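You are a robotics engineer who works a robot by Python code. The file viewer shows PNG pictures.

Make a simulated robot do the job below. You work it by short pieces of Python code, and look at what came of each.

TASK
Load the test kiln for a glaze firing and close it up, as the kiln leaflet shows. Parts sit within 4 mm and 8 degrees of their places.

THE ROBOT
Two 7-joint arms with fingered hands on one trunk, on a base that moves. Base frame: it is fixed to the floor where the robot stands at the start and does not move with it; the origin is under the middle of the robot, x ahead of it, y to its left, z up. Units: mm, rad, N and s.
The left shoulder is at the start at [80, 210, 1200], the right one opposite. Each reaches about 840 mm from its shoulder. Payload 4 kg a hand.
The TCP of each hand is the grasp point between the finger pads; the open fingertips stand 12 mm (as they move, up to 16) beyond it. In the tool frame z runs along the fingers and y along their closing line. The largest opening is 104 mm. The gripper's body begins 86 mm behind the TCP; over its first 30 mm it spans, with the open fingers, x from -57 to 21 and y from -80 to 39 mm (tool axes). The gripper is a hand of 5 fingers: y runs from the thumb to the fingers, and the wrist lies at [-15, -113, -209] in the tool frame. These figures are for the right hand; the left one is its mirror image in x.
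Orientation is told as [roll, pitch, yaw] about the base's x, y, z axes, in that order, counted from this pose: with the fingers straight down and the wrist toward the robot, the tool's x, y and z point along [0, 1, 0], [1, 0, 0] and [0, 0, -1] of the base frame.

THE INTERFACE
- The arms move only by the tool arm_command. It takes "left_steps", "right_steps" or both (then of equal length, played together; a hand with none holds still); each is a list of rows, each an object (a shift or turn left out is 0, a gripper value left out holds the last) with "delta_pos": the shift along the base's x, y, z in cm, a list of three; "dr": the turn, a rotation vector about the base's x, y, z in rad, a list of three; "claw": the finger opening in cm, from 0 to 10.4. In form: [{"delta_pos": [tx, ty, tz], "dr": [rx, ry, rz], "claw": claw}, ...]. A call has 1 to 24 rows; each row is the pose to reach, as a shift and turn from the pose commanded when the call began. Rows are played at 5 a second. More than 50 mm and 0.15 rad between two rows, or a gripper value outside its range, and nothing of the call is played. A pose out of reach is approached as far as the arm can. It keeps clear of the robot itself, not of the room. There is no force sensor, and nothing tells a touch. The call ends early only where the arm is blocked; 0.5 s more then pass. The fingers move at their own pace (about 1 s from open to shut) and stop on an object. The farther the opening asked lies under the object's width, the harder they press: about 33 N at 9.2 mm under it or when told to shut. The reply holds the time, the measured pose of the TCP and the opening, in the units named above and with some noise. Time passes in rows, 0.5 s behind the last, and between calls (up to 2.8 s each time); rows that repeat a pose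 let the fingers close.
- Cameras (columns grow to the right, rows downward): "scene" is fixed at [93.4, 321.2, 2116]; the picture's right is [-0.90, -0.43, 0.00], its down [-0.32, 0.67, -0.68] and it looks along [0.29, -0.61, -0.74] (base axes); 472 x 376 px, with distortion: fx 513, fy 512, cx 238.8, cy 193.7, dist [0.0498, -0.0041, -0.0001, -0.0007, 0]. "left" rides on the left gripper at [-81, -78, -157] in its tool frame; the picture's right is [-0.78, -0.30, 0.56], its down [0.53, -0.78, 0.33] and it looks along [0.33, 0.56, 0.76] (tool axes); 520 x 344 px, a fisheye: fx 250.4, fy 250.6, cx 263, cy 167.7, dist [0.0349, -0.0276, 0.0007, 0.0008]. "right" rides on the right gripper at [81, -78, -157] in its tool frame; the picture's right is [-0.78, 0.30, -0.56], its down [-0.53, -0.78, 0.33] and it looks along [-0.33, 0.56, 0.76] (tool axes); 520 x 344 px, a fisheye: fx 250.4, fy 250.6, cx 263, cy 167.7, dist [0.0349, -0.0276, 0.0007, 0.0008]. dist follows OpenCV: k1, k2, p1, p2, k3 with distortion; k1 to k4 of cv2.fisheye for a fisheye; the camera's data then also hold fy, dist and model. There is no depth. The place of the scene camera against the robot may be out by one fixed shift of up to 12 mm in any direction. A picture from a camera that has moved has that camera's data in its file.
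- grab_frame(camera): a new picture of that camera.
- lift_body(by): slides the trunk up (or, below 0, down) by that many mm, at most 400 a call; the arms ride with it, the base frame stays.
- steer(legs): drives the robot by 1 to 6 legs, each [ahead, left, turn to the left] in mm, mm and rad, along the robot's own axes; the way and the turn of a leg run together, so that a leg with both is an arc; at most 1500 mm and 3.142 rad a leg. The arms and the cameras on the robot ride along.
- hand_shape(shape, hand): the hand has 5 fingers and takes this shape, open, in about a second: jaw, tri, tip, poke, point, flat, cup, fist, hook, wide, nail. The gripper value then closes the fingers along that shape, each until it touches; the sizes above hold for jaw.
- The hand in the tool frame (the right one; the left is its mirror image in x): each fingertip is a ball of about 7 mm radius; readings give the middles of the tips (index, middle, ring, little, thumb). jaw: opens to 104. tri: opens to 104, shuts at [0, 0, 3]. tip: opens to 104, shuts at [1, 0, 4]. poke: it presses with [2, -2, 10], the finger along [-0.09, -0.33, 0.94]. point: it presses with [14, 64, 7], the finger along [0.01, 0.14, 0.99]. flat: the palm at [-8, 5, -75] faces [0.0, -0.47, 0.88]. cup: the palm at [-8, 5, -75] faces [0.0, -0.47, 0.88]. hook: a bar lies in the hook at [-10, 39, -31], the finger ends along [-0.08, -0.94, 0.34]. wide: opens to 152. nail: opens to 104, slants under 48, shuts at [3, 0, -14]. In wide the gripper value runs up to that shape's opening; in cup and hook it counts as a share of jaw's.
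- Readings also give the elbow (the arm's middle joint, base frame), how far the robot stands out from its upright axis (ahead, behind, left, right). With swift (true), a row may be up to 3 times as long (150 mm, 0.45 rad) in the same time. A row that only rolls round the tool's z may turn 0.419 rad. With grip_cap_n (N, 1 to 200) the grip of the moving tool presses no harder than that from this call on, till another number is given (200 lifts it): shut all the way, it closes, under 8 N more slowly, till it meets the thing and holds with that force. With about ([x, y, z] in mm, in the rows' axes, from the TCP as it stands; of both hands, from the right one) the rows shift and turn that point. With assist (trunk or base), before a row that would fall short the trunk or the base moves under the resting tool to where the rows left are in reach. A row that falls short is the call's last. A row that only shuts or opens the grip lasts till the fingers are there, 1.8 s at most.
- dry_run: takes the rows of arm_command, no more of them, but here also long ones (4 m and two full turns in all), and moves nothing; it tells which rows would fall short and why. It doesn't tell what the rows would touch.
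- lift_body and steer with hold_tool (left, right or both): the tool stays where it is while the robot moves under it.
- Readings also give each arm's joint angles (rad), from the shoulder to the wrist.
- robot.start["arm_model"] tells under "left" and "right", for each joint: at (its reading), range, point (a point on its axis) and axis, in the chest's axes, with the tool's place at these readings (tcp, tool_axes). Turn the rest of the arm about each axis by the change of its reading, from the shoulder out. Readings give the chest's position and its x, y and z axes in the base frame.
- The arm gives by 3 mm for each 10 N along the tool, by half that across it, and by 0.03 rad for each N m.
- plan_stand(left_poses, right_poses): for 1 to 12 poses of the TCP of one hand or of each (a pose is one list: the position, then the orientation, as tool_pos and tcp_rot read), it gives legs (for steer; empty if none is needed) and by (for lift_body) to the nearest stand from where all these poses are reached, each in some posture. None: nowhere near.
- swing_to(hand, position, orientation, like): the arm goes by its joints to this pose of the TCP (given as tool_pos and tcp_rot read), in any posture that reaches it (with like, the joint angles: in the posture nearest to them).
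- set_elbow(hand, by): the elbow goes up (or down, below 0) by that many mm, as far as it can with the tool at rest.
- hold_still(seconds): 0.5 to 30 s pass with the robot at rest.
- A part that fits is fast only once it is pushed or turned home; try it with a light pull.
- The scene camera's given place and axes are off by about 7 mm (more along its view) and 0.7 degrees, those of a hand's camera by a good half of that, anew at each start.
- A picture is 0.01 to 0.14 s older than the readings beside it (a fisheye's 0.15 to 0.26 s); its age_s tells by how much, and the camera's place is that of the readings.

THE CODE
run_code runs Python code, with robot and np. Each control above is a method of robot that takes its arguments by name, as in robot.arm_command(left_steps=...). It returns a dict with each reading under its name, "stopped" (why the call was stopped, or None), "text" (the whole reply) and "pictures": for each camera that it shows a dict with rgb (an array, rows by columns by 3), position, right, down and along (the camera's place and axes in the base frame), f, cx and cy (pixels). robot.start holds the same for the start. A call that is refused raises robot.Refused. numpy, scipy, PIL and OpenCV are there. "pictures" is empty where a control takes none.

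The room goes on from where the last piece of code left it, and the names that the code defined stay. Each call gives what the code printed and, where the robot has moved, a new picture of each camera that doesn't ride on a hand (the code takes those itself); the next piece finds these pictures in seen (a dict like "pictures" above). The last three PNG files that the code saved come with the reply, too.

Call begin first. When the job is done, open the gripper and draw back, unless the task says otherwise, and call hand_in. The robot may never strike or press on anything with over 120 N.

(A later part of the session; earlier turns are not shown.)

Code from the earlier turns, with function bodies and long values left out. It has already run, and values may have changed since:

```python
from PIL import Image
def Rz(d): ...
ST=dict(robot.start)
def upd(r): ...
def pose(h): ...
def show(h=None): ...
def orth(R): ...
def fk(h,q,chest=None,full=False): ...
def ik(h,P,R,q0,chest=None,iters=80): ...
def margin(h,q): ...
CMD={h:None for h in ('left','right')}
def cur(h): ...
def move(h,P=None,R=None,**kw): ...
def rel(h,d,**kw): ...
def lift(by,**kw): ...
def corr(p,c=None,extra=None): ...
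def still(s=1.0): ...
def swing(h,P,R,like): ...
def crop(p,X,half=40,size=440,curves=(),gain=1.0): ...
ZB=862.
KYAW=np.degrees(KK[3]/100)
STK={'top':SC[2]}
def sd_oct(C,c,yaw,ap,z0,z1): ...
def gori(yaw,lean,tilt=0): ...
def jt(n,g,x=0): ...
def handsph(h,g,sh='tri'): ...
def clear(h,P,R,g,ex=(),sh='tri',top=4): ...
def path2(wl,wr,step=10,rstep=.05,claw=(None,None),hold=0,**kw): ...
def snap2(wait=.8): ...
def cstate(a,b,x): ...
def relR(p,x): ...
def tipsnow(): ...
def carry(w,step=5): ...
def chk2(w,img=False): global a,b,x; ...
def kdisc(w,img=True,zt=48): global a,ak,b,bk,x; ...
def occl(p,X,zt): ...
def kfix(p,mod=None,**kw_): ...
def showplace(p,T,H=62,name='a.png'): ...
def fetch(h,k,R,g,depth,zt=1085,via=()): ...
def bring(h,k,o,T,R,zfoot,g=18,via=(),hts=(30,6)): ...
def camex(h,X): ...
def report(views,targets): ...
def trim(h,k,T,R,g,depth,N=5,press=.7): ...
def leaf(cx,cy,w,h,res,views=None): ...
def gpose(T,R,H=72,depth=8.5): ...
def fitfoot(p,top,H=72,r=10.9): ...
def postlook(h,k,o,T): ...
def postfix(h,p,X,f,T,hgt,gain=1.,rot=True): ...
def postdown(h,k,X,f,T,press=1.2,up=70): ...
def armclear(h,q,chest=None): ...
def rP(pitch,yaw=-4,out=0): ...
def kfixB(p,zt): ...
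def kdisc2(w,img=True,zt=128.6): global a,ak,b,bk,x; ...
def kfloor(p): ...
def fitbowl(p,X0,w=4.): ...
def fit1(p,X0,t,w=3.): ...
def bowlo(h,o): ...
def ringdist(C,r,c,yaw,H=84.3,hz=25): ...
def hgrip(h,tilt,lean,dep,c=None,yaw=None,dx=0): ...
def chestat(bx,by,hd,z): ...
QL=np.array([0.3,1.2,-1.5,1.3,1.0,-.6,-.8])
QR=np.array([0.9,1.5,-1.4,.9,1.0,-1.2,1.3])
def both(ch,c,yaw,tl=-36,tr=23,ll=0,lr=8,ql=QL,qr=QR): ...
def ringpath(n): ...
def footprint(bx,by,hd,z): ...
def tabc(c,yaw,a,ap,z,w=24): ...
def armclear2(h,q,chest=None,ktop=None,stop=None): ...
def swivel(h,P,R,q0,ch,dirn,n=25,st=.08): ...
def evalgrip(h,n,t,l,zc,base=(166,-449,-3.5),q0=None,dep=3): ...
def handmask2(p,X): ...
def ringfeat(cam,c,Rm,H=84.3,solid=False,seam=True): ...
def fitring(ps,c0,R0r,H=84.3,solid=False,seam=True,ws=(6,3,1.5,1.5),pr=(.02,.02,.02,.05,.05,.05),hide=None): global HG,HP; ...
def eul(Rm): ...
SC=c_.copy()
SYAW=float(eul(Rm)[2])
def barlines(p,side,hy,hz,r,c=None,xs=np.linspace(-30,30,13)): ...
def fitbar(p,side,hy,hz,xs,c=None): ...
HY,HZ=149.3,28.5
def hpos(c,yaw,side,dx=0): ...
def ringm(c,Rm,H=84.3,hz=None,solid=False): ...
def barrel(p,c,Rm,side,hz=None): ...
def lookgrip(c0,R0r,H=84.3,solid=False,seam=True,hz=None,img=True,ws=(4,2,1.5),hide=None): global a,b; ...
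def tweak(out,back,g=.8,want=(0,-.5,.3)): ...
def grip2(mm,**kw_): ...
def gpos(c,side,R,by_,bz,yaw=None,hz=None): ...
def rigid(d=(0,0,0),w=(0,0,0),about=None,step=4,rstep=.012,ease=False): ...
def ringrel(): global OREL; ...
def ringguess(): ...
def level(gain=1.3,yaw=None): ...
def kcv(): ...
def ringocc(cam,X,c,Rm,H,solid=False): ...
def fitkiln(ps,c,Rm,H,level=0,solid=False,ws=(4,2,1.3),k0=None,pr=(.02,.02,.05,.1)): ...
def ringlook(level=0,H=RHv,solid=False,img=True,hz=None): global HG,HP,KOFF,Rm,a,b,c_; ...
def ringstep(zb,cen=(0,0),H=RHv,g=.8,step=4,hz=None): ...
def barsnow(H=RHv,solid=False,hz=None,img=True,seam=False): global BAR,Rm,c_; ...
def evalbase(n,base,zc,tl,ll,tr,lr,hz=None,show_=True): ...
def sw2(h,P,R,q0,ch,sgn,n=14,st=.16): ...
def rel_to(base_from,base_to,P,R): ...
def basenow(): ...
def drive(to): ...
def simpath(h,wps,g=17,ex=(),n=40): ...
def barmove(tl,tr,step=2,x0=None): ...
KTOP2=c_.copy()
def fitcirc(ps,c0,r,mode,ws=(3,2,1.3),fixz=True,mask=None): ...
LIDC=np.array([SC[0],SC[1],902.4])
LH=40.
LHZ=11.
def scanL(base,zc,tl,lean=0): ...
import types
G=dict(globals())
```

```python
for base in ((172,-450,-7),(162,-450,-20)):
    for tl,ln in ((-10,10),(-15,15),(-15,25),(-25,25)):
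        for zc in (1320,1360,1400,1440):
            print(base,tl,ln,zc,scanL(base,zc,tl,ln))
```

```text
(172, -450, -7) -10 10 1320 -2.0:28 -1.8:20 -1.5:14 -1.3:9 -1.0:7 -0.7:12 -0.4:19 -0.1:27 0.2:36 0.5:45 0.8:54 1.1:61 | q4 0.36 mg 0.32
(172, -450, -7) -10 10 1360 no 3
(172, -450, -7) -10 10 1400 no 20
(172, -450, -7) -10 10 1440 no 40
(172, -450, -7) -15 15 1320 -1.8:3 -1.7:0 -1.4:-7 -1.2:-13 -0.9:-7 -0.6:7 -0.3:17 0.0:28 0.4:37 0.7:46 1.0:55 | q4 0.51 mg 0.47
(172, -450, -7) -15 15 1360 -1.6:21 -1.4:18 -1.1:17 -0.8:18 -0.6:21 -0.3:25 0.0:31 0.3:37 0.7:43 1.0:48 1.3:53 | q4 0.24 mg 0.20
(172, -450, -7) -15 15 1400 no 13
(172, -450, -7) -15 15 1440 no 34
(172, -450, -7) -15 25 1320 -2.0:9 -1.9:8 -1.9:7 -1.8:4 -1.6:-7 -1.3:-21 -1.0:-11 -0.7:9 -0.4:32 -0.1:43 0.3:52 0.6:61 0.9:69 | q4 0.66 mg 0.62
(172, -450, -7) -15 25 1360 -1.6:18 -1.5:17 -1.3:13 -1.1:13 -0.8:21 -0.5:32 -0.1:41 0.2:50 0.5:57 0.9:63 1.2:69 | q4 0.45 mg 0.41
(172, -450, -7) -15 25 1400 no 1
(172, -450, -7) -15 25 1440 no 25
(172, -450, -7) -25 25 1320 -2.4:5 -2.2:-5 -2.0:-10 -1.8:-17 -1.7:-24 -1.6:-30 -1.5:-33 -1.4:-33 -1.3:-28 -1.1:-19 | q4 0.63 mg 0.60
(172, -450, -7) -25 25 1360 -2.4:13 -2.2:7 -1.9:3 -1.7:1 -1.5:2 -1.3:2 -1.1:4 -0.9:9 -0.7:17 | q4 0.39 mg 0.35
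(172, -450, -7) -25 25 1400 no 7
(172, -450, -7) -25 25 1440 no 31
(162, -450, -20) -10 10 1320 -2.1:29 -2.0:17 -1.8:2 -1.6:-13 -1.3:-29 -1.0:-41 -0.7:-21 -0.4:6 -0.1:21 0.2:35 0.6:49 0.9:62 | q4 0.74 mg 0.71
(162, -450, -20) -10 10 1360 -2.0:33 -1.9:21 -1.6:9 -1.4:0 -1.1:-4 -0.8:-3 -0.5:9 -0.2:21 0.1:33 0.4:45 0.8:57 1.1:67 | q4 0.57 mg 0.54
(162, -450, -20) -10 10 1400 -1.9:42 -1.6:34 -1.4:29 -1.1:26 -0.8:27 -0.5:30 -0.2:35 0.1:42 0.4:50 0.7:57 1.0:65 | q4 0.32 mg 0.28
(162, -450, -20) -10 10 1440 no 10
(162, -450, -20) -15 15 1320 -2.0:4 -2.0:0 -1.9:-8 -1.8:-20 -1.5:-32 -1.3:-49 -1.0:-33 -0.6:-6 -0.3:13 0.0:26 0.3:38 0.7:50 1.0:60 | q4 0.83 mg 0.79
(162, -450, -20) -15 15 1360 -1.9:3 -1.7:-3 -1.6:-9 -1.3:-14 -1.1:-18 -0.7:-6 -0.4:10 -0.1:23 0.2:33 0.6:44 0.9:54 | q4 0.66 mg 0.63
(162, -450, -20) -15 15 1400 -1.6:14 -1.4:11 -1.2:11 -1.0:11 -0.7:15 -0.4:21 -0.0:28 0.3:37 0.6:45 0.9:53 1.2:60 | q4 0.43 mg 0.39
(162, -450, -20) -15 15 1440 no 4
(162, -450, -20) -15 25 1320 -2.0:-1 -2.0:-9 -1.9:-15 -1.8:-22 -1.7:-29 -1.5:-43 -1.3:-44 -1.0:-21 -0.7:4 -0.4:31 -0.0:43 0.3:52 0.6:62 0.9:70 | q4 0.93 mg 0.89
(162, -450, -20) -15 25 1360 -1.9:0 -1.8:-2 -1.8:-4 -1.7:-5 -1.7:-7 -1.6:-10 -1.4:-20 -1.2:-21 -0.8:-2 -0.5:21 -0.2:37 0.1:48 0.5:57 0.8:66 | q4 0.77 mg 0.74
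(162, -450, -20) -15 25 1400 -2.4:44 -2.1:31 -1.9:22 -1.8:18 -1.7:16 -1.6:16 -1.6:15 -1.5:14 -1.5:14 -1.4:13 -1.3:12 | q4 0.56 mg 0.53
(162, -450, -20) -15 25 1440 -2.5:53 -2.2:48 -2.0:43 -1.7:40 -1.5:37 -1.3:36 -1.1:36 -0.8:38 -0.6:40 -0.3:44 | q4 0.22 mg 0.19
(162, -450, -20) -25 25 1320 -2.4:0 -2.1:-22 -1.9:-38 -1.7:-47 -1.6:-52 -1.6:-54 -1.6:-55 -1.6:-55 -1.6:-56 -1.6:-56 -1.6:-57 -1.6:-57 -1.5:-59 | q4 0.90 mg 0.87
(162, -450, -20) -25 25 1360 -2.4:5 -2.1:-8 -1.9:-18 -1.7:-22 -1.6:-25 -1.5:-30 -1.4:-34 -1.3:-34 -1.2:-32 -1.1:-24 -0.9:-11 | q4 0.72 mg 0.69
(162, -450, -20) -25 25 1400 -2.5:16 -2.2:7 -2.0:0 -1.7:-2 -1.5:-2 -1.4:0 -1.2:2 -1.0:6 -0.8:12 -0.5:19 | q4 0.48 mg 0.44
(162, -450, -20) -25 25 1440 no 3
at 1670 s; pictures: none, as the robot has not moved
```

```python
QLI=np.array([-0.76,1.03,0.77,0.56,0.34,-1.14,-1.41])
def gposK(side,R,by_,bz,dz=0,hz=None):
    X=KTOP2+Rz(KYAW)@[0,side*HY,LH-(LHZ if hz is None else hz)+dz]; return X-R@np.array([0,by_,bz])
def simlid(tl,tr,zc,baseB,q3=.8,zB=1452,pr=True):
    A_=(172,-450,-7)
    for h,s,t,q0 in (('left',1,tl,QLI),('right',-1,tr,QR)):
        R=gori(SYAW-90,0,t); P=gpos(LIDC,s,R,3,-14,hz=LHZ); ch=chestat(*A_,zc); q,e,er=ik(h,P,R,q0,ch)
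        if h=='left':
            L=sw2(h,P,R,q,ch,-1,n=16,st=.05)+sw2(h,P,R,q,ch,1,n=10,st=.05); q=min(L,key=lambda x:abs(x[0][2]-q3))[0]
        print(h,'pick',round(e),q.round(2),fk(h,q,ch,True)[2][3].round(),armclear2(h,q,ch))
        P1=P+[-30,10,275]; P2=gposK(s,R,3,-14,dz=48); P3=gposK(s,R,3,-14); mg=9; cl=(999,)
        segs=[(P,P1,np.r_[A_,zc],np.r_[A_,zB]),(P1,P2,np.r_[A_,zB],np.r_[baseB,zB]),(P2,P3,np.r_[baseB,zB],np.r_[baseB,zB-20])]
        for Pa,Pb,ba,bb in segs:
            em=0
            for u in np.linspace(0,1,12):
                ch=chestat(*(ba+(bb-ba)*u)); q,e,er=ik(h,Pa+(Pb-Pa)*u,R,q,ch); em=max(em,e); mg=min(mg,margin(h,q).min()); cl=min(cl,armclear2(h,q,ch,ktop=1130 if Pa is P2 else None)[0])
            print('     ',round(em),q.round(2),fk(h,q,ch,True)[2][3].round(),round(mg,2),cl)
simlid(-18,12,1220,(120,-120,-7))
simlid(-18,12,1220,(90,-120,0),q3=.6)
simlid(-15,15,1240,(120,-120,-7),q3=.6)
```

```text
left pick 0 [-0.78  1.05  0.83  0.55  0.25 -1.14 -1.4 ] [ 422. -458. 1060.] [(31, 'kiln'), (62, 'ledge'), (90, 'board')]
      0 [-0.92  0.99  0.83  0.88  0.24 -1.31 -1.28] [ 386. -467. 1276.] 0.51 (31, 'kiln')
      0 [-0.43  0.91  0.88  1.06  0.31 -1.86 -1.6 ] [ 412.  -52. 1258.] 0.15 (31, 'kiln')
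      0 [-0.42  0.88  0.88  1.01  0.32 -1.8  -1.65] [ 408.  -47. 1231.] 0.15 (31, 'kiln')
right pick 0 [ 0.96  1.32 -1.55  0.82  0.94 -1.35  1.46] [ 344. -932. 1148.] [(78, 'stack'), (89, 'leaf'), (91, 'ledge')]
      0 [ 1.1   1.38 -1.54  1.06  0.95 -1.47  1.51] [ 308. -949. 1396.] 0.53 (78, 'stack')
      0 [ 0.56  1.34 -1.5   1.17  0.96 -1.77  2.08] [ 388. -535. 1385.] 0.24 (78, 'stack')
      0 [ 0.55  1.3  -1.53  1.15  0.93 -1.72  2.09] [ 387. -532. 1352.] 0.24 (78, 'kiln')
left pick 0 [-0.73  1.02  0.6   0.55  0.43 -1.12 -1.34] [ 430. -442. 1048.] [(23, 'kiln'), (62, 'ledge'), (90, 'board')]
      0 [-0.84  0.93  0.59  0.88  0.41 -1.28 -1.19] [ 399. -445. 1260.] 0.51 (23, 'kiln')
      0 [-0.34  1.03  0.6   0.68  0.45 -1.67 -1.58] [ 401.   -1. 1284.] 0.34 (23, 'kiln')
      0 [-0.32  1.01  0.6   0.62  0.46 -1.61 -1.63] [ 399.    3. 1259.] 0.34 (23, 'kiln')
right pick 0 [ 0.96  1.32 -1.55  0.82  0.94 -1.35  1.46] [ 344. -932. 1148.] [(78, 'stack'), (89, 'leaf'), (91, 'ledge')]
      0 [ 1.1   1.38 -1.54  1.06  0.95 -1.47  1.51] [ 308. -949. 1396.] 0.53 (78, 'stack')
      0 [ 0.68  1.35 -1.5   1.15  0.96 -1.76  2.06] [ 384. -528. 1386.] 0.25 (78, 'stack')
      0 [ 0.68  1.3  -1.53  1.12  0.93 -1.7   2.07] [ 382. -525. 1353.] 0.25 (78, 'kiln')
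left pick 0 [-0.72  1.03  0.58  0.46  0.39 -1.07 -1.34] [ 436. -442. 1073.] [(25, 'kiln'), (61, 'ledge'), (96, 'board')]
      0 [-0.84  0.95  0.56  0.86  0.36 -1.3  -1.15] [ 403. -447. 1264.] 0.43 (25, 'kiln')
      0 [-0.35  0.85  0.64  1.07  0.45 -1.82 -1.49] [ 412.  -29. 1243.] 0.18 (25, 'kiln')
      0 [-0.35  0.82  0.65  1.02  0.45 -1.77 -1.54] [ 406.  -25. 1216.] 0.18 (25, 'kiln')
right pick 0 [ 0.94  1.29 -1.53  0.75  0.97 -1.32  1.41] [ 348. -928. 1158.] [(80, 'stack'), (89, 'leaf'), (91, 'ledge')]
      0 [ 1.1   1.38 -1.51  1.02  1.   -1.48  1.46] [ 309. -949. 1395.] 0.53 (80, 'stack')
      0 [ 0.58  1.34 -1.49  1.17  0.99 -1.75  2.06] [ 383. -540. 1384.] 0.26 (80, 'stack')
      0 [ 0.58  1.3  -1.52  1.15  0.97 -1.69  2.07] [ 382. -537. 1351.] 0.26 (80, 'kiln')
at 1670 s; pictures: none, as the robot has not moved
```

```python
TL,TR=-18,15
RL=gori(SYAW-90,0,TL); RR=gori(SYAW-90,0,TR)
wl=[(np.array([570,-200,1250.]),RL)]; wr=[(np.array([545,-560,1230.]),RR)]
simpath('left',wl); simpath('right',wr)
path2(wl,wr,step=20); show()
def simdrive(to,n=10,ex=()):
    b0=basenow(); out={}
    for h in ('left','right'):
        P,R=pose(h); q=np.array(ST[h+'_joint angles']); cp,cR=np.array(ST['chest position']),orth(np.array(ST['chest axes']).T); wh=(1e9,); wa=(1e9,)
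        for u in np.linspace(0,1,n):
            b_=b0+(np.array(to)-b0)*u; Q=Rz(b_[2]-b0[2]); T=lambda X:Q@(X-np.r_[b0[:2],0])+np.r_[b_[:2],0]
            wh=min(wh,clear(h,T(P),Q@R,17,ex,'tri',1)[0]); wa=min(wa,armclear2(h,q,(T(cp),Q@cR))[0])
        print(h,wh,wa,T(P).round())
simdrive((172,-450,-7))
```

```text
left hand (134.0, 'tab') [ 570. -200. 1250.] arm (186, 'leaf') [ 645. -182. 1260.] mg 0.74 [ 0.54  1.14 -1.13  1.61  1.67 -1.2  -0.63]
right hand (153.0, 'leaflet') [ 627. -493. 1239.] arm (224, 'leaf') [ 627. -493. 1239.] mg 0.17 [ 1.1   1.63 -1.48  1.57  1.27 -1.81  1.93]
left [ 566.6 -199.4 1252.6] [  0.2 -18.4 -94. ] gap 15.6 q [ 0.55  1.11 -1.11  1.63  1.66 -1.21 -0.64] elb [ 453.7  203.1 1281. ]
right [ 541.  -563.7 1230.6] [ -0.1  14.8 -93.3] gap 16.9 q [ 1.12  1.68 -1.53  1.58  1.32 -1.76  1.94] elb [ 252.  -627.2 1449.8]
base [117.3, -118.2, -0.113] chest [121.2, -123.8, 1422.0] t 1673.0
left (134.8, 'tab') (144, 'kiln') [ 621. -535. 1253.]
right (160.2, 'leaflet') (129, 'cab') [ 592. -899. 1231.]
at 1673 s; pictures: scene
```

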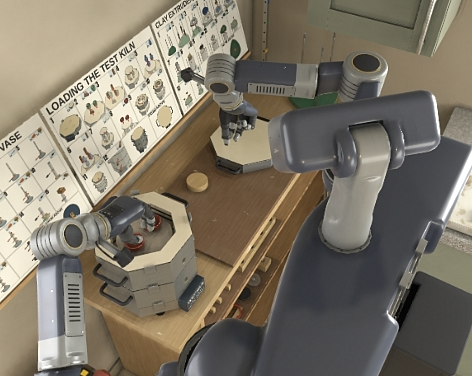

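```python
drive((170,-448,-7)); CMD['left']=CMD['right']=None; still(.5); show(); print(ST.get('stopped'))
a,b=snap2()
c1,R1,e,n=fitring([a,b],LIDC,Rz(SYAW),H=LH,solid=True,seam=False,ws=(6,3,1.5)); print(c1.round(1),eul(R1),e,n)
hc=ringm(c1,R1,LH,LHZ,True)
Image.fromarray(np.hstack([crop(corr(a),c1,200,760,hc,1.3),crop(corr(b),c1,200,760,hc,1.3)])).save('a.png')
```

```text
base [ 170.4 -454.9   -7.3]
left [ 617.8 -535.8 1251.7] [  0.3 -18.4 -94.3] gap 15.6 q [ 0.55  1.11 -1.11  1.62  1.66 -1.21 -0.65] elb [ 505.  -129.4 1278.3]
right [ 588.6 -899.9 1230.4] [ -0.2  14.7 -93.8] gap 16.9 q [ 1.12  1.68 -1.52  1.58  1.32 -1.76  1.94] elb [ 299.6 -961.9 1453. ]
base [170.4, -454.9, -0.127] chest [172.3, -456.8, 1422.0] t 1676.4
None
[ 657.3 -912.3  903.1] [ 0.07  0.38 -2.92] 0.12 [90, 72]
at 1677 s; pictures: scene, a.png
```

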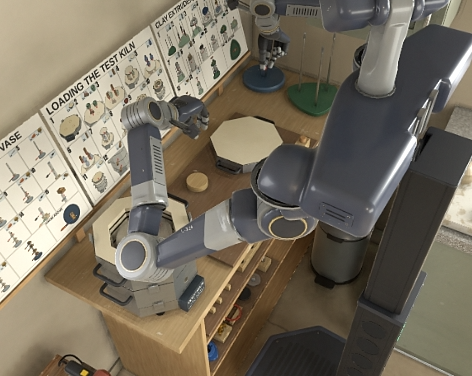

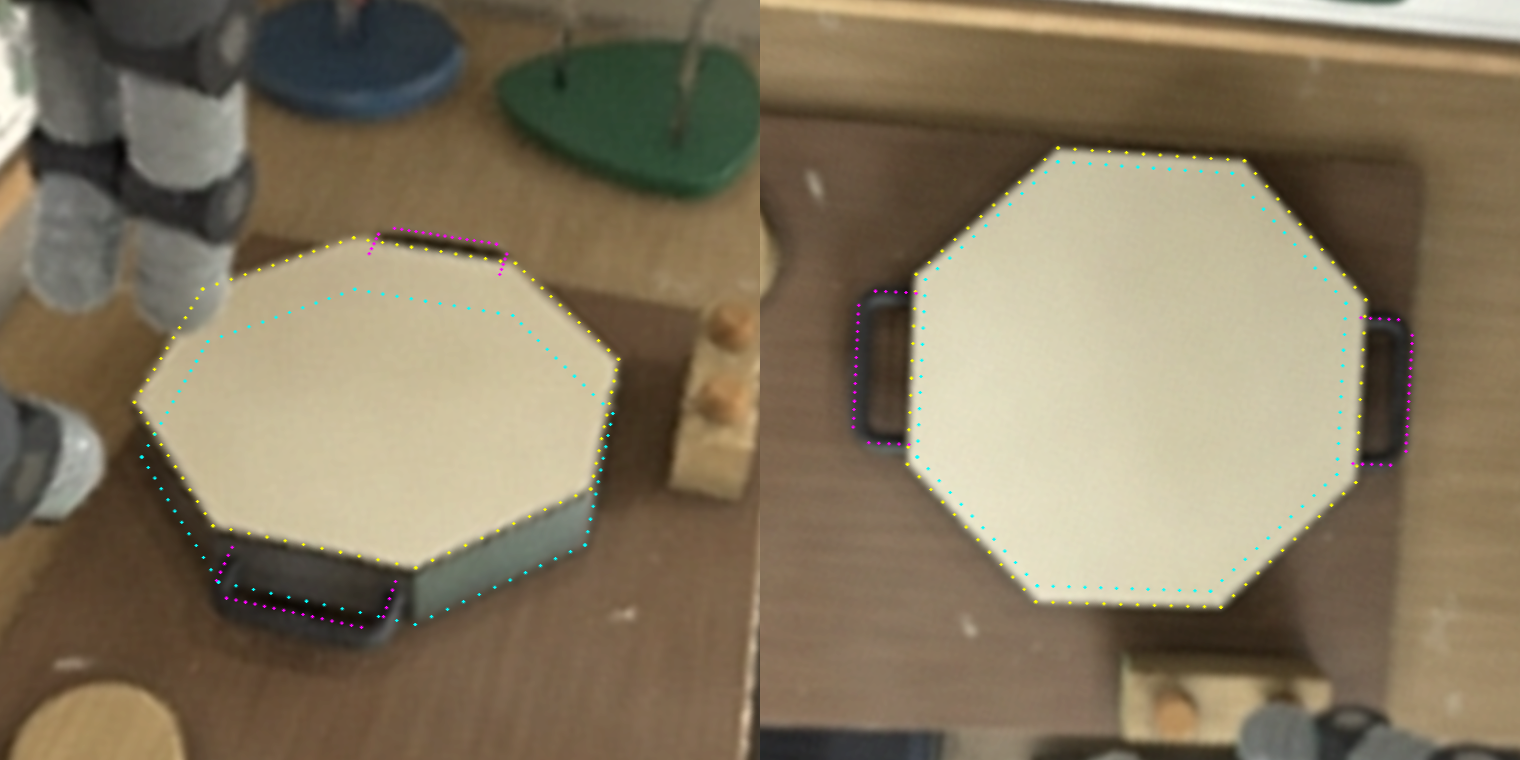

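```python
LIDC=c1.copy(); LIDR=R1.copy(); SYAW=float(eul(R1)[2]); 
def barcv(c,Rm,hz,hy=HY): return np.vstack([np.linspace([-32,s*hy,-hz],[32,s*hy,-hz],9) for s in (1,-1)])@Rm.T+c
cv_=[barcv(c1,R1,z) for z in (11,20,28)]
Image.fromarray(np.vstack([np.hstack([crop(corr(p),c1+R1@[0,s*140,-20],60,560,cv_,2.2) for s in (1,-1)]) for p in (a,b)])).save('a.png')
```

```text
at 1677 s; pictures: a.png
```

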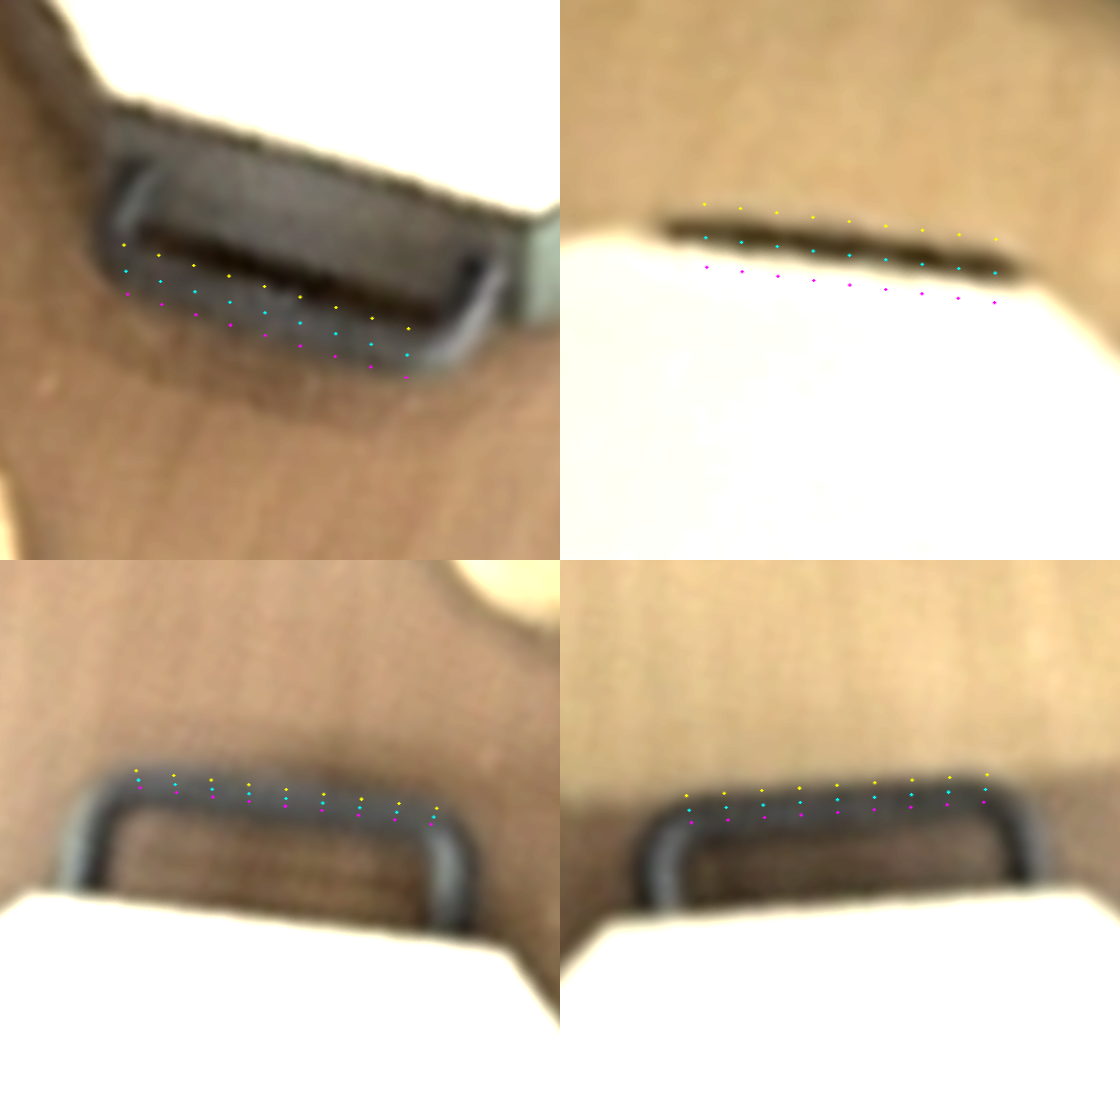

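```python
LHZ=19.5; SC[:2]=LIDC[:2]; STK['top']=LIDC[2]
for h,s,ts in (('left',1,(-12,-18,-24,-30)),('right',-1,(8,14,20,26))):
  for t in ts:
    R=gori(SYAW-90,0,t); o=[]
    for (by,bz,g) in ((0,3,13),(0,-2,13),(1,-6,10),(1.5,-8,7),(2,-9,3)):
        P=gpos(LIDC,s,R,by,bz,hz=LHZ); S=handsph(h,g,'tri'); C=S[:,:3]@R.T+P
        o.append((round(float((sd_oct(C,LIDC,SYAW,119.8,ZB,LIDC[2])-S[:,3]).min()),1),round(float((C[:,2]-ZB-S[:,3]).min()),1)))
    print(h,t,o)
```

```text
left -12 [(-2.7, 11.9), (-4.4, 7.0), (-4.6, 3.0), (-4.6, 0.9), (-4.6, -0.2)]
left -18 [(-0.5, 10.4), (-2.2, 5.7), (-2.3, 1.7), (-2.4, -0.4), (-2.4, -1.5)]
left -24 [(1.5, 9.0), (-0.6, 4.4), (-0.9, 0.6), (-1.3, -1.5), (-1.2, -2.6)]
left -30 [(3.9, 7.6), (1.2, 3.3), (0.3, -0.4), (-0.2, -2.4), (-0.3, -3.5)]
right 8 [(-0.4, 11.6), (-1.7, 6.6), (-3.3, 2.8), (-4.4, 0.9), (-5.3, 0.0)]
right 14 [(2.4, 10.2), (0.5, 5.4), (-1.2, 1.8), (-2.2, -0.0), (-3.0, -0.9)]
right 20 [(5.3, 8.9), (2.6, 4.2), (0.6, 0.9), (-0.6, -0.8), (-1.4, -1.6)]
right 26 [(7.8, 7.6), (5.1, 3.2), (2.5, 0.2), (1.1, -1.4), (0.3, -2.1)]
at 1677 s; pictures: none, as the robot has not moved
```

```python
TL,TR=-20,18
RL=gori(SYAW-90,0,TL); RR=gori(SYAW-90,0,TR); DZ=ST['chest position'][2]-1220
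wl=[(gpos(LIDC,1,RL,0,60,hz=LHZ)+[-25,0,DZ],RL)]; wr=[(gpos(LIDC,-1,RR,0,60,hz=LHZ)+[-25,0,DZ],RR)]
simpath('left',wl); simpath('right',wr)
path2(wl,wr,step=20); show()
q=np.array(ST['left_joint angles']); ch=(np.array(ST['chest position']),orth(np.array(ST['chest axes']).T))
L=sw2('left',*cur('left'),q,ch,1,n=12,st=.16)
for q_,e_ in L: print(q_.round(2),e_.round(),armclear2('left',q_,ch)[0])
```

```text
left hand (128.2, 'leaflet') [ 641. -743. 1142.] arm (107, 'kiln') [ 633. -674. 1179.] mg 0.87 [-0.1   1.08 -1.12  0.97  1.58 -0.82 -0.81]
right hand (96.5, 'leaflet') [  624. -1080.  1143.] arm (68, 'cab') [  624. -1080.  1143.] mg 0.31 [ 1.05  1.5  -1.62  0.83  1.23 -1.4   1.33]
left [ 640.  -744.4 1138.8] [ -0.3 -20.1 -93.1] gap 15.6 q [-0.1   1.06 -1.1   0.97  1.57 -0.83 -0.83] elb [ 530.2 -295.5 1271.3]
right [  625.6 -1080.8  1141.5] [  0.1  17.9 -92.9] gap 16.9 q [ 1.06  1.49 -1.6   0.85  1.2  -1.41  1.34] elb [ 319.5 -959.1 1399.7]
base [170.5, -454.9, -0.127] chest [172.6, -457.6, 1424.7] t 1680.7
[-0.11  1.07 -1.1   0.96  1.56 -0.82 -0.82] [ 531. -298. 1273.] (108, 'kiln')
[-0.17  0.99 -0.88  0.96  1.38 -0.92 -0.83] [ 513. -311. 1249.] (86, 'kiln')
[-0.25  0.92 -0.65  0.96  1.22 -1.01 -0.86] [ 493. -329. 1230.] (73, 'kiln')
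[-0.36  0.87 -0.41  0.96  1.06 -1.1  -0.91] [ 473. -349. 1218.] (69, 'kiln')
[-0.47  0.85 -0.17  0.96  0.92 -1.17 -0.96] [ 453. -371. 1212.] (72, 'kiln')
[-0.58  0.84  0.07  0.96  0.77 -1.24 -1.02] [ 435. -394. 1210.] (88, 'kiln')
[-0.7   0.86  0.31  0.96  0.63 -1.29 -1.09] [ 417. -418. 1215.] (112, 'kiln')
[-0.8   0.9   0.55  0.96  0.47 -1.34 -1.17] [ 402. -442. 1225.] (134, 'leaf')
[-0.89  0.96  0.79  0.96  0.31 -1.38 -1.26] [ 388. -465. 1240.] (134, 'leaf')
[-0.97  1.03  1.02  0.96  0.14 -1.4  -1.36] [ 377. -488. 1262.] (134, 'leaf')
[-1.02  1.13  1.23  0.96 -0.03 -1.4  -1.46] [ 370. -508. 1290.] (134, 'leaf')
[-1.04  1.23  1.45  0.96 -0.22 -1.39 -1.57] [ 368. -523. 1322.] (134, 'leaf')
at 1681 s; pictures: scene
```

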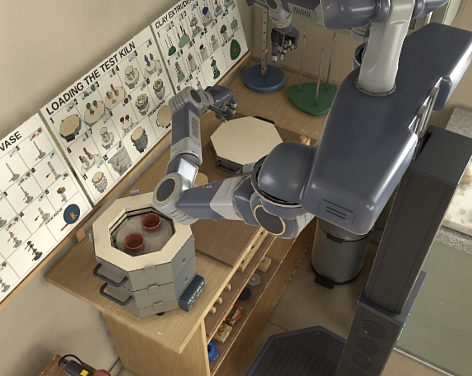

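```python
P0,R0_=cur('left')
for i in (2,4):
    r=swing('left',P0,R0_,L[i][0]); print(r['stopped'],np.round(ST['left_joint angles'],2),np.round(ST['left_elbow'] if 'left_elbow' in ST else 0),pose('left')[0].round(1))
show()
```

```text
None [-0.26  0.91 -0.62  0.99  1.19 -1.03 -0.85] [ 489. -328. 1221.] [ 640.6 -743.5 1141.5]
None [-0.45  0.84 -0.19  0.99  0.92 -1.18 -0.95] [ 452. -366. 1206.] [ 640.4 -743.1 1141.3]
left [ 640.4 -743.1 1141.3] [  0.3 -20.  -93.3] gap 15.6 q [-0.45  0.84 -0.19  0.99  0.92 -1.18 -0.95] elb [ 452.5 -366.3 1206. ]
right [  625.6 -1080.4  1141.8] [  0.1  17.9 -92.9] gap 16.9 q [ 1.05  1.51 -1.62  0.85  1.23 -1.4   1.34] elb [ 317.4 -956.4 1403.2]
base [170.5, -454.9, -0.127] chest [172.8, -456.9, 1421.1] t 1683.6
at 1684 s; pictures: scene
```

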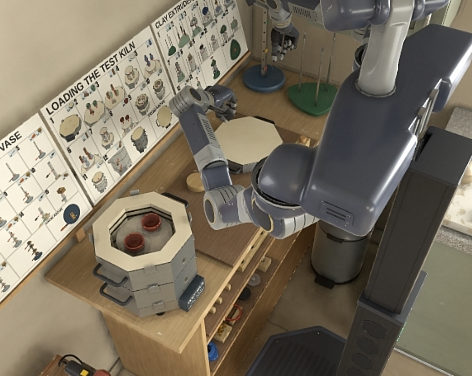

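```python
for i in (6,8,9):
    r=swing('left',P0,R0_,L[i][0]); print(r['stopped'],np.round(ST['left_joint angles'],2),pose('left')[0].round(1))
still(2); show()
def lowcheck(dz):
    ch=(np.array(ST['chest position'])+[0,0,dz],orth(np.array(ST['chest axes']).T))
    for h in ('left','right'):
        P,R=pose(h); print('   ',h,'if trunk',dz,armclear2(h,np.array(ST[h+'_joint angles']),ch),clear(h,P+[0,0,dz],R,13,('stack','handles','board'),top=2))
lowcheck(-202)
wl=[(gpos(LIDC,1,RL,1.5,-8,hz=LHZ)+[0,0,DZ],RL)]; wr=[(gpos(LIDC,-1,RR,1.5,-8,hz=LHZ)+[0,0,DZ],RR)]
simpath('left',wl); simpath('right',wr)
path2(wl,wr,step=8); still(2); show(); lowcheck(-202)
```

```text
None [-0.68  0.85  0.27  0.99  0.65 -1.3  -1.08] [ 641.  -743.2 1141. ]
None [-0.87  0.94  0.72  0.99  0.36 -1.38 -1.23] [ 641.1 -742.5 1141.5]
None [-0.97  1.03  1.    0.99  0.16 -1.41 -1.34] [ 640.7 -743.4 1142. ]
left [ 640.4 -741.3 1141.6] [ -0.2 -19.9 -92.8] gap 15.6 q [-0.97  1.03  1.    0.99  0.16 -1.41 -1.34] elb [ 375.2 -486.9 1258.1]
right [  625.8 -1080.8  1141.2] [  0.1  17.9 -92.9] gap 16.9 q [ 1.05  1.5  -1.62  0.85  1.23 -1.4   1.34] elb [ 317.4 -956.4 1403.2]
base [170.5, -454.9, -0.127] chest [171.6, -458.2, 1419.9] t 1689.6
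    left if trunk -202 [(38, 'kiln'), (92, 'ledge'), (93, 'leaf')] [(92.1, 'kiln'), (93.8, 'ledge')]
    right if trunk -202 [(110, 'cab'), (118, 'ledge'), (119, 'leaf')] [(46.3, 'leaflet'), (54.6, 'ledge')]
left hand (88.2, 'leaflet') [ 665. -765. 1078.] arm (94, 'leaf') [ 665. -765. 1078.] mg 0.56 [-0.82  1.06  1.    0.6   0.17 -1.17 -1.47]
right hand (57.4, 'leaflet') [  650. -1058.  1078.] arm (84, 'cab') [  637. -1069.  1111.] mg 0.65 [ 0.94  1.4  -1.66  0.73  1.19 -1.3   1.38]
left [ 664.2 -765.3 1077.4] [ -0.2 -19.9 -92.8] gap 15.6 q [-0.82  1.04  0.98  0.62  0.19 -1.18 -1.47] elb [ 405.9 -471.3 1259.2]
right [  650.8 -1057.8  1077.4] [  0.1  17.9 -92.9] gap 16.9 q [ 0.95  1.38 -1.64  0.75  1.16 -1.31  1.4 ] elb [ 345.8 -941.4 1364.6]
base [170.5, -454.9, -0.127] chest [172.8, -458.7, 1421.6] t 1694.6
    left if trunk -202 [(37, 'kiln'), (66, 'ledge'), (86, 'board')] [(67.8, 'ledge'), (114.2, 'kiln')]
    right if trunk -202 [(80, 'stack'), (88, 'leaf'), (89, 'ledge')] [(15.0, 'ledge'), (48.7, 'leaflet')]
at 1695 s; pictures: scene
```

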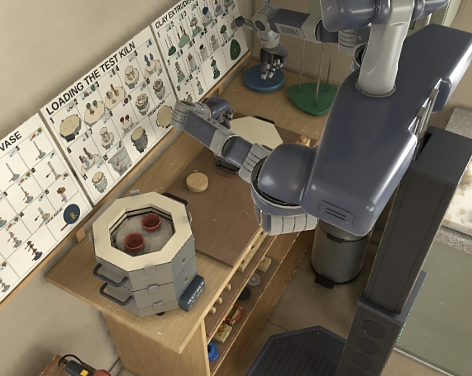

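```python
wl=[(gpos(LIDC,1,RL,0,55,hz=LHZ)+[-15,0,DZ],RL)]; wr=[(gpos(LIDC,-1,RR,0,55,hz=LHZ)+[-15,0,DZ],RR)]
path2(wl,wr,step=12); grip2(13); lowcheck(-202)
r=lift(-120); print(r['stopped']); show(); lowcheck(-82)
```

```text
left if trunk -202 [(36, 'kiln'), (82, 'leaf'), (82, 'ledge')] [(83.7, 'ledge'), (84.2, 'leaflet')]
    right if trunk -202 [(108, 'leaf'), (108, 'ledge'), (114, 'cab')] [(36.0, 'leaflet'), (44.6, 'ledge')]
None
left [ 649.8 -744.8 1018. ] [ -0.2 -19.9 -92.8] gap 12.1 q [-0.94  1.04  1.    0.93  0.15 -1.39 -1.37] elb [ 382.4 -483.7 1141.4]
right [  634.9 -1079.3  1017.7] [  0.1  17.9 -92.9] gap 14.1 q [ 1.02  1.5  -1.62  0.81  1.23 -1.39  1.34] elb [ 329.7 -951.1 1281.4]
base [170.5, -454.9, -0.127] chest [171.3, -457.8, 1300.5] t 1699.0
    left if trunk -82 [(35, 'kiln'), (83, 'leaf'), (83, 'ledge')] [(83.7, 'ledge'), (84.3, 'leaflet')]
    right if trunk -82 [(108, 'ledge'), (109, 'leaf'), (115, 'cab')] [(36.7, 'leaflet'), (45.3, 'ledge')]
at 1699 s; pictures: scene
```

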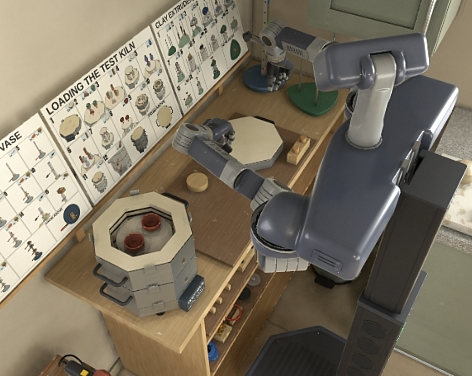

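```python
r=lift(-80); print(r['stopped']); still(.5); show(); lowcheck(0)
c_,Rm=LIDC.copy(),LIDR.copy()
def lidnow(img=True): barsnow(H=LH,solid=True,hz=LHZ,img=img)
lidnow()
```

```text
None
left [ 650.7 -745.   936.8] [ -0.2 -19.9 -92.8] gap 12.1 q [-0.94  1.05  1.    0.93  0.15 -1.39 -1.37] elb [ 384.6 -486.1 1064.2]
right [  635.2 -1076.6   937.5] [  0.2  17.8 -92.9] gap 14.1 q [ 1.02  1.5  -1.62  0.81  1.23 -1.4   1.34] elb [ 330.7 -953.4 1196.9]
base [170.5, -454.9, -0.127] chest [171.3, -458.5, 1221.0] t 1701.0
    left if trunk 0 [(37, 'kiln'), (82, 'ledge'), (83, 'leaf')] [(82.9, 'ledge'), (83.6, 'leaflet')]
    right if trunk 0 [(109, 'leaf'), (109, 'ledge'), (114, 'cab')] [(37.2, 'leaflet'), (46.5, 'ledge')]
ring [ 657.2 -910.6  902.3] [ 0.37 -0.18 -2.71] 0.13 [63, 27]
   left [ 0.  -1.4 -0.7] bar in tool, jacket gap [15.  -2.  56.8] 41.6 dev [0.  0.5 0. ] gap 12.1 [[-9.4, 13.2, 3.8], [9.3, 14.5, 4.0], [-0.1, -14.8, 3.6]]
   right [-0.2  0.  -0.1] bar in tool, jacket gap [14.3  0.1 59. ] 43.3 dev [-0.  -0.2  0.3] gap 14.1 [[8.9, 14.1, 4.5], [-8.2, 13.9, 3.9], [-0.1, -15.2, 2.5]]
at 1702 s; pictures: scene, a.png
```

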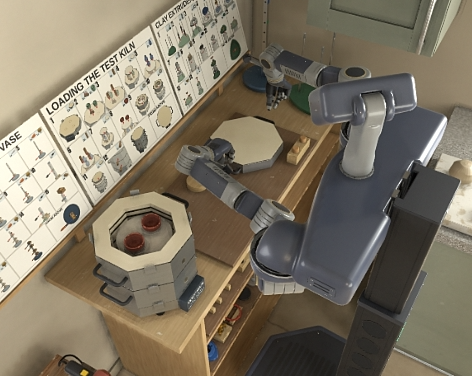

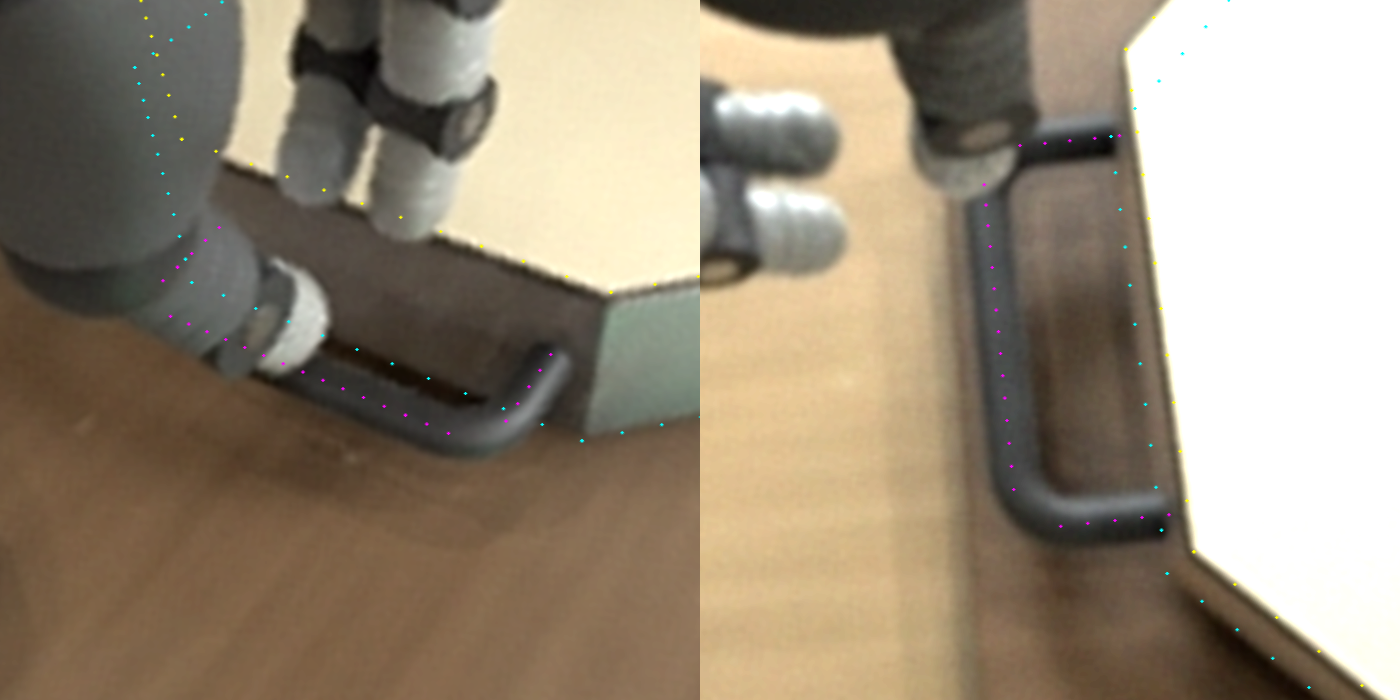

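```python
LHZ=20.; LH=38.5
barmove((0,18),(0,18),step=6,x0=0); still(.5); lidnow(); lowcheck(0)
```

```text
ring [ 656.6 -911.3  901.7] [ 0.04  0.22 -2.76] 0.17 [72, 24]
   left [-0.   0.8  0.5] bar in tool, jacket gap [-0.3 -1.6 18.6] 9.7 dev [-0.6  0.6  0.9] gap 12.1 [[-9.4, 13.2, 3.8], [9.3, 14.5, 4.0], [-0.1, -14.8, 3.6]]
   right [ 0.2 -0.1  0.1] bar in tool, jacket gap [ 0.1 -0.7 18.2] 12.7 dev [-0.6 -1.8  0.1] gap 14.1 [[8.9, 14.1, 4.5], [-8.2, 13.9, 3.9], [-0.1, -15.2, 2.5]]
    left if trunk 0 [(35, 'kiln'), (66, 'ledge'), (95, 'leaf')] [(66.6, 'ledge'), (96.8, 'leaflet')]
    right if trunk 0 [(92, 'ledge'), (95, 'leaf'), (102, 'stack')] [(14.8, 'leaflet'), (16.6, 'ledge')]
at 1705 s; pictures: scene, a.png
```

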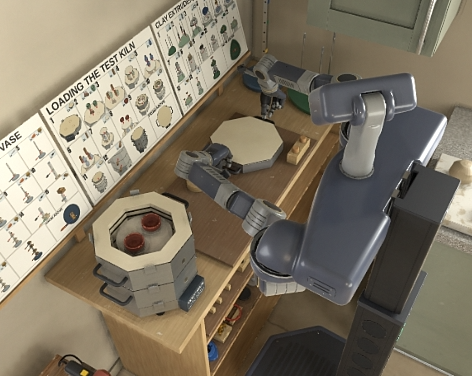

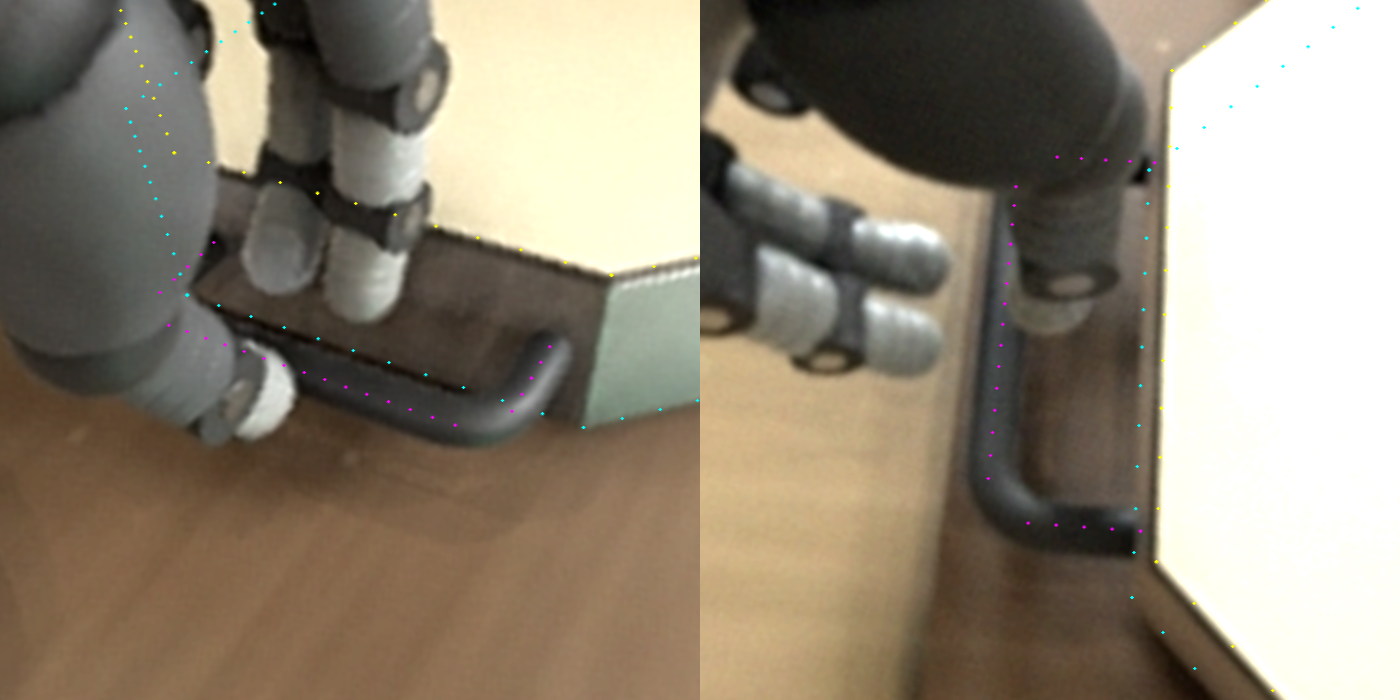

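```python
barmove((-.3,3),(-.3,3),step=3); still(.5); lidnow(img=False)
barmove((0.3,-3),(0.3,-3),step=2); still(.5); lidnow(); lowcheck(0)
for h in ('left','right'):
    P,R=pose(h); print(h,(np.array(ST[h+'_fingertips'])[[0,1,4]]@R.T+P)[:,2].round(1)-7)
```

```text
ring [ 656.8 -911.3  902.5] [-0.01  0.07 -2.78] 0.16 [67, 19]
   left [0.4 1.2 0.6] bar in tool, jacket gap [-0.5 -0.5  3.6] 0.2 dev [-0.3  1.   2.1] gap 12.5 [[-9.0, 14.4, 4.3], [9.8, 13.5, 3.8], [-0.1, -14.8, 3.6]]
   right [-0.1  0.  -1.2] bar in tool, jacket gap [-0.2  0.9  3. ] 3.1 dev [-0.6 -0.4  0.1] gap 14.1 [[8.9, 14.1, 4.5], [-8.2, 13.9, 3.9], [-0.1, -15.2, 2.5]]
ring [ 656.4 -912.6  902.1] [ 0.09 -0.04 -3.15] 0.14 [67, 18]
   left [ 0.1  0.1 -0.1] bar in tool, jacket gap [-0.5  1.8  1.4] 1.8 dev [0.6 1.4 4.8] gap 11.8 [[-9.0, 14.4, 4.3], [8.7, 14.6, 5.4], [-0.1, -14.8, 3.6]]
   right [ 0.1 -0.1  0.5] bar in tool, jacket gap [-2.5  1.1 -3.9] 0.5 dev [ 0.3 -0.9  0.7] gap 11.4 [[8.4, 12.5, 3.8], [-8.2, 13.9, 3.9], [-0.4, -14.9, 2.3]]
    left if trunk 0 [(34, 'kiln'), (67, 'ledge'), (92, 'board')] [(67.7, 'ledge'), (107.4, 'kiln')]
    right if trunk 0 [(83, 'stack'), (90, 'leaf'), (91, 'ledge')] [(15.6, 'ledge'), (40.3, 'leaflet')]
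left [876.9 875.9 867.2]
right [864.2 863.6 874. ]
at 1711 s; pictures: scene, a.png
```

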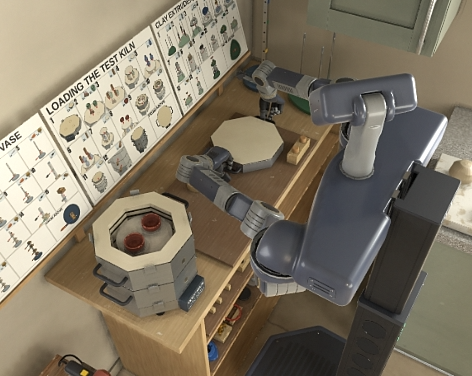

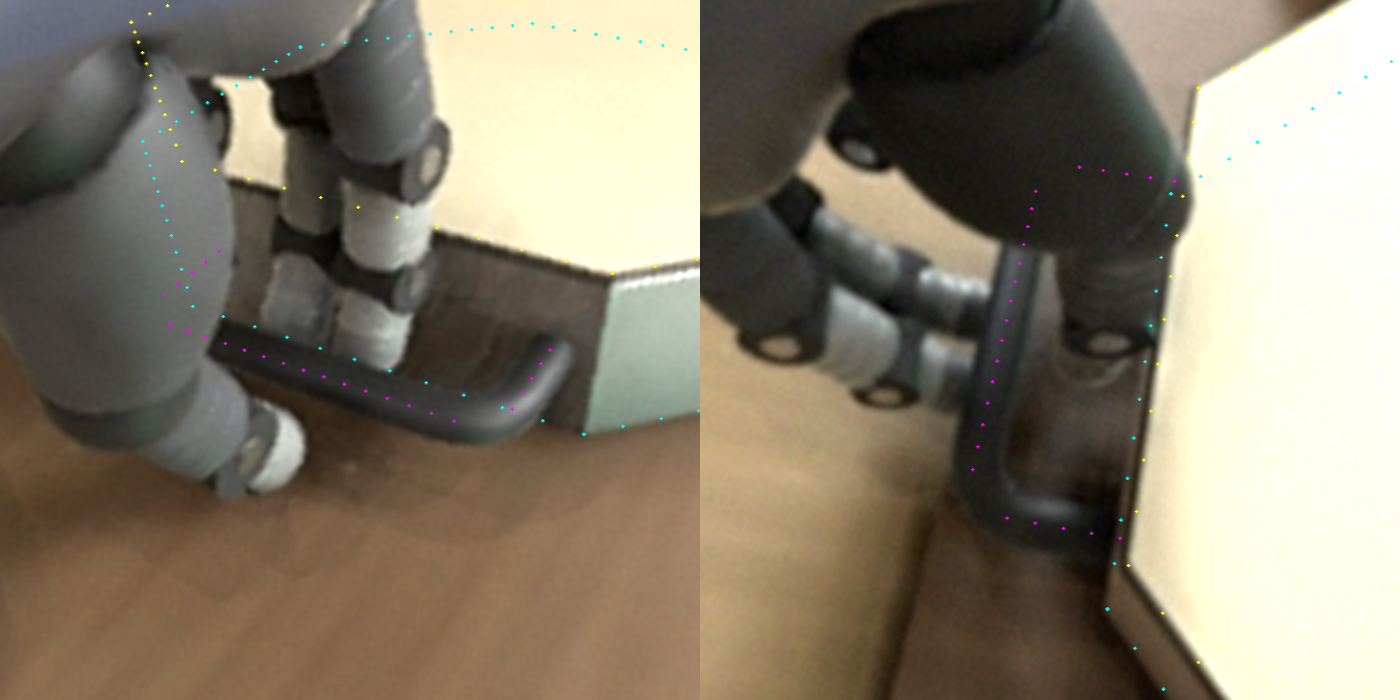

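```python
P,R=pose('left'); Pk,Rk=P.copy(),R.copy(); ak=a
rel('left',-R[:,2]*9) if False else move('left',cur('left')[0]-cur('left')[1][:,2]*9,cur('left')[1])
print(eul(Rk@RL.T))
S=handsph('left',12,'tri'); C=(S[:,:3]@Rk.T+Pk-c_)@Rm
import PIL.ImageDraw as ID
im=Image.new('RGB',(800,800),'white'); d=ID.Draw(im); T=lambda y,z:((y-90)*7,(70-z)*7)
d.rectangle([T(90,0),T(119.8,-LH)],outline='black'); d.line([T(90,-LH),T(200,-LH)],fill='brown'); d.ellipse([T(HY-5,-LHZ+5),T(HY+5,-LHZ-5)],outline='red')
for c,r in zip(C[:69],S[:69,3]): d.ellipse([T(c[1]-r,c[2]+r),T(c[1]+r,c[2]-r)],outline='blue')
Image.fromarray(np.hstack([np.array(im),crop(corr(ak),c_+Rm@[0,HY-10,-LHZ+5],42,800,[],2.0)])).save('a.png')
print([(k,jt(k,12).round(1)) for k in ('tip','dip','pip','tt','ip','mcp')]); show()
```

```text
[-0.74  0.04  0.33]
[('tip', array([ 0. , 13. ,  4.2])), ('dip', array([ 0., 26., -7.])), ('pip', array([  0.,  33., -31.])), ('tt', array([  0. , -14. ,   2.7])), ('ip', array([  0., -24., -15.])), ('mcp', array([  0., -32., -52.]))]
left [ 663.  -760.6  886.4] [ -0.2 -20.1 -92.9] gap 12.1 q [-0.84  1.04  0.99  0.68  0.18 -1.22 -1.46] elb [ 405.6 -472.9 1061. ]
right [  652.1 -1061.    878. ] [  0.2  17.9 -92.9] gap 14.1 q [ 0.94  1.39 -1.64  0.74  1.16 -1.31  1.38] elb [ 347.4 -940.3 1167.5]
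base [170.5, -455.0, -0.127] chest [171.4, -459.1, 1220.5] t 1712.1
at 1712 s; pictures: scene, a.png
```

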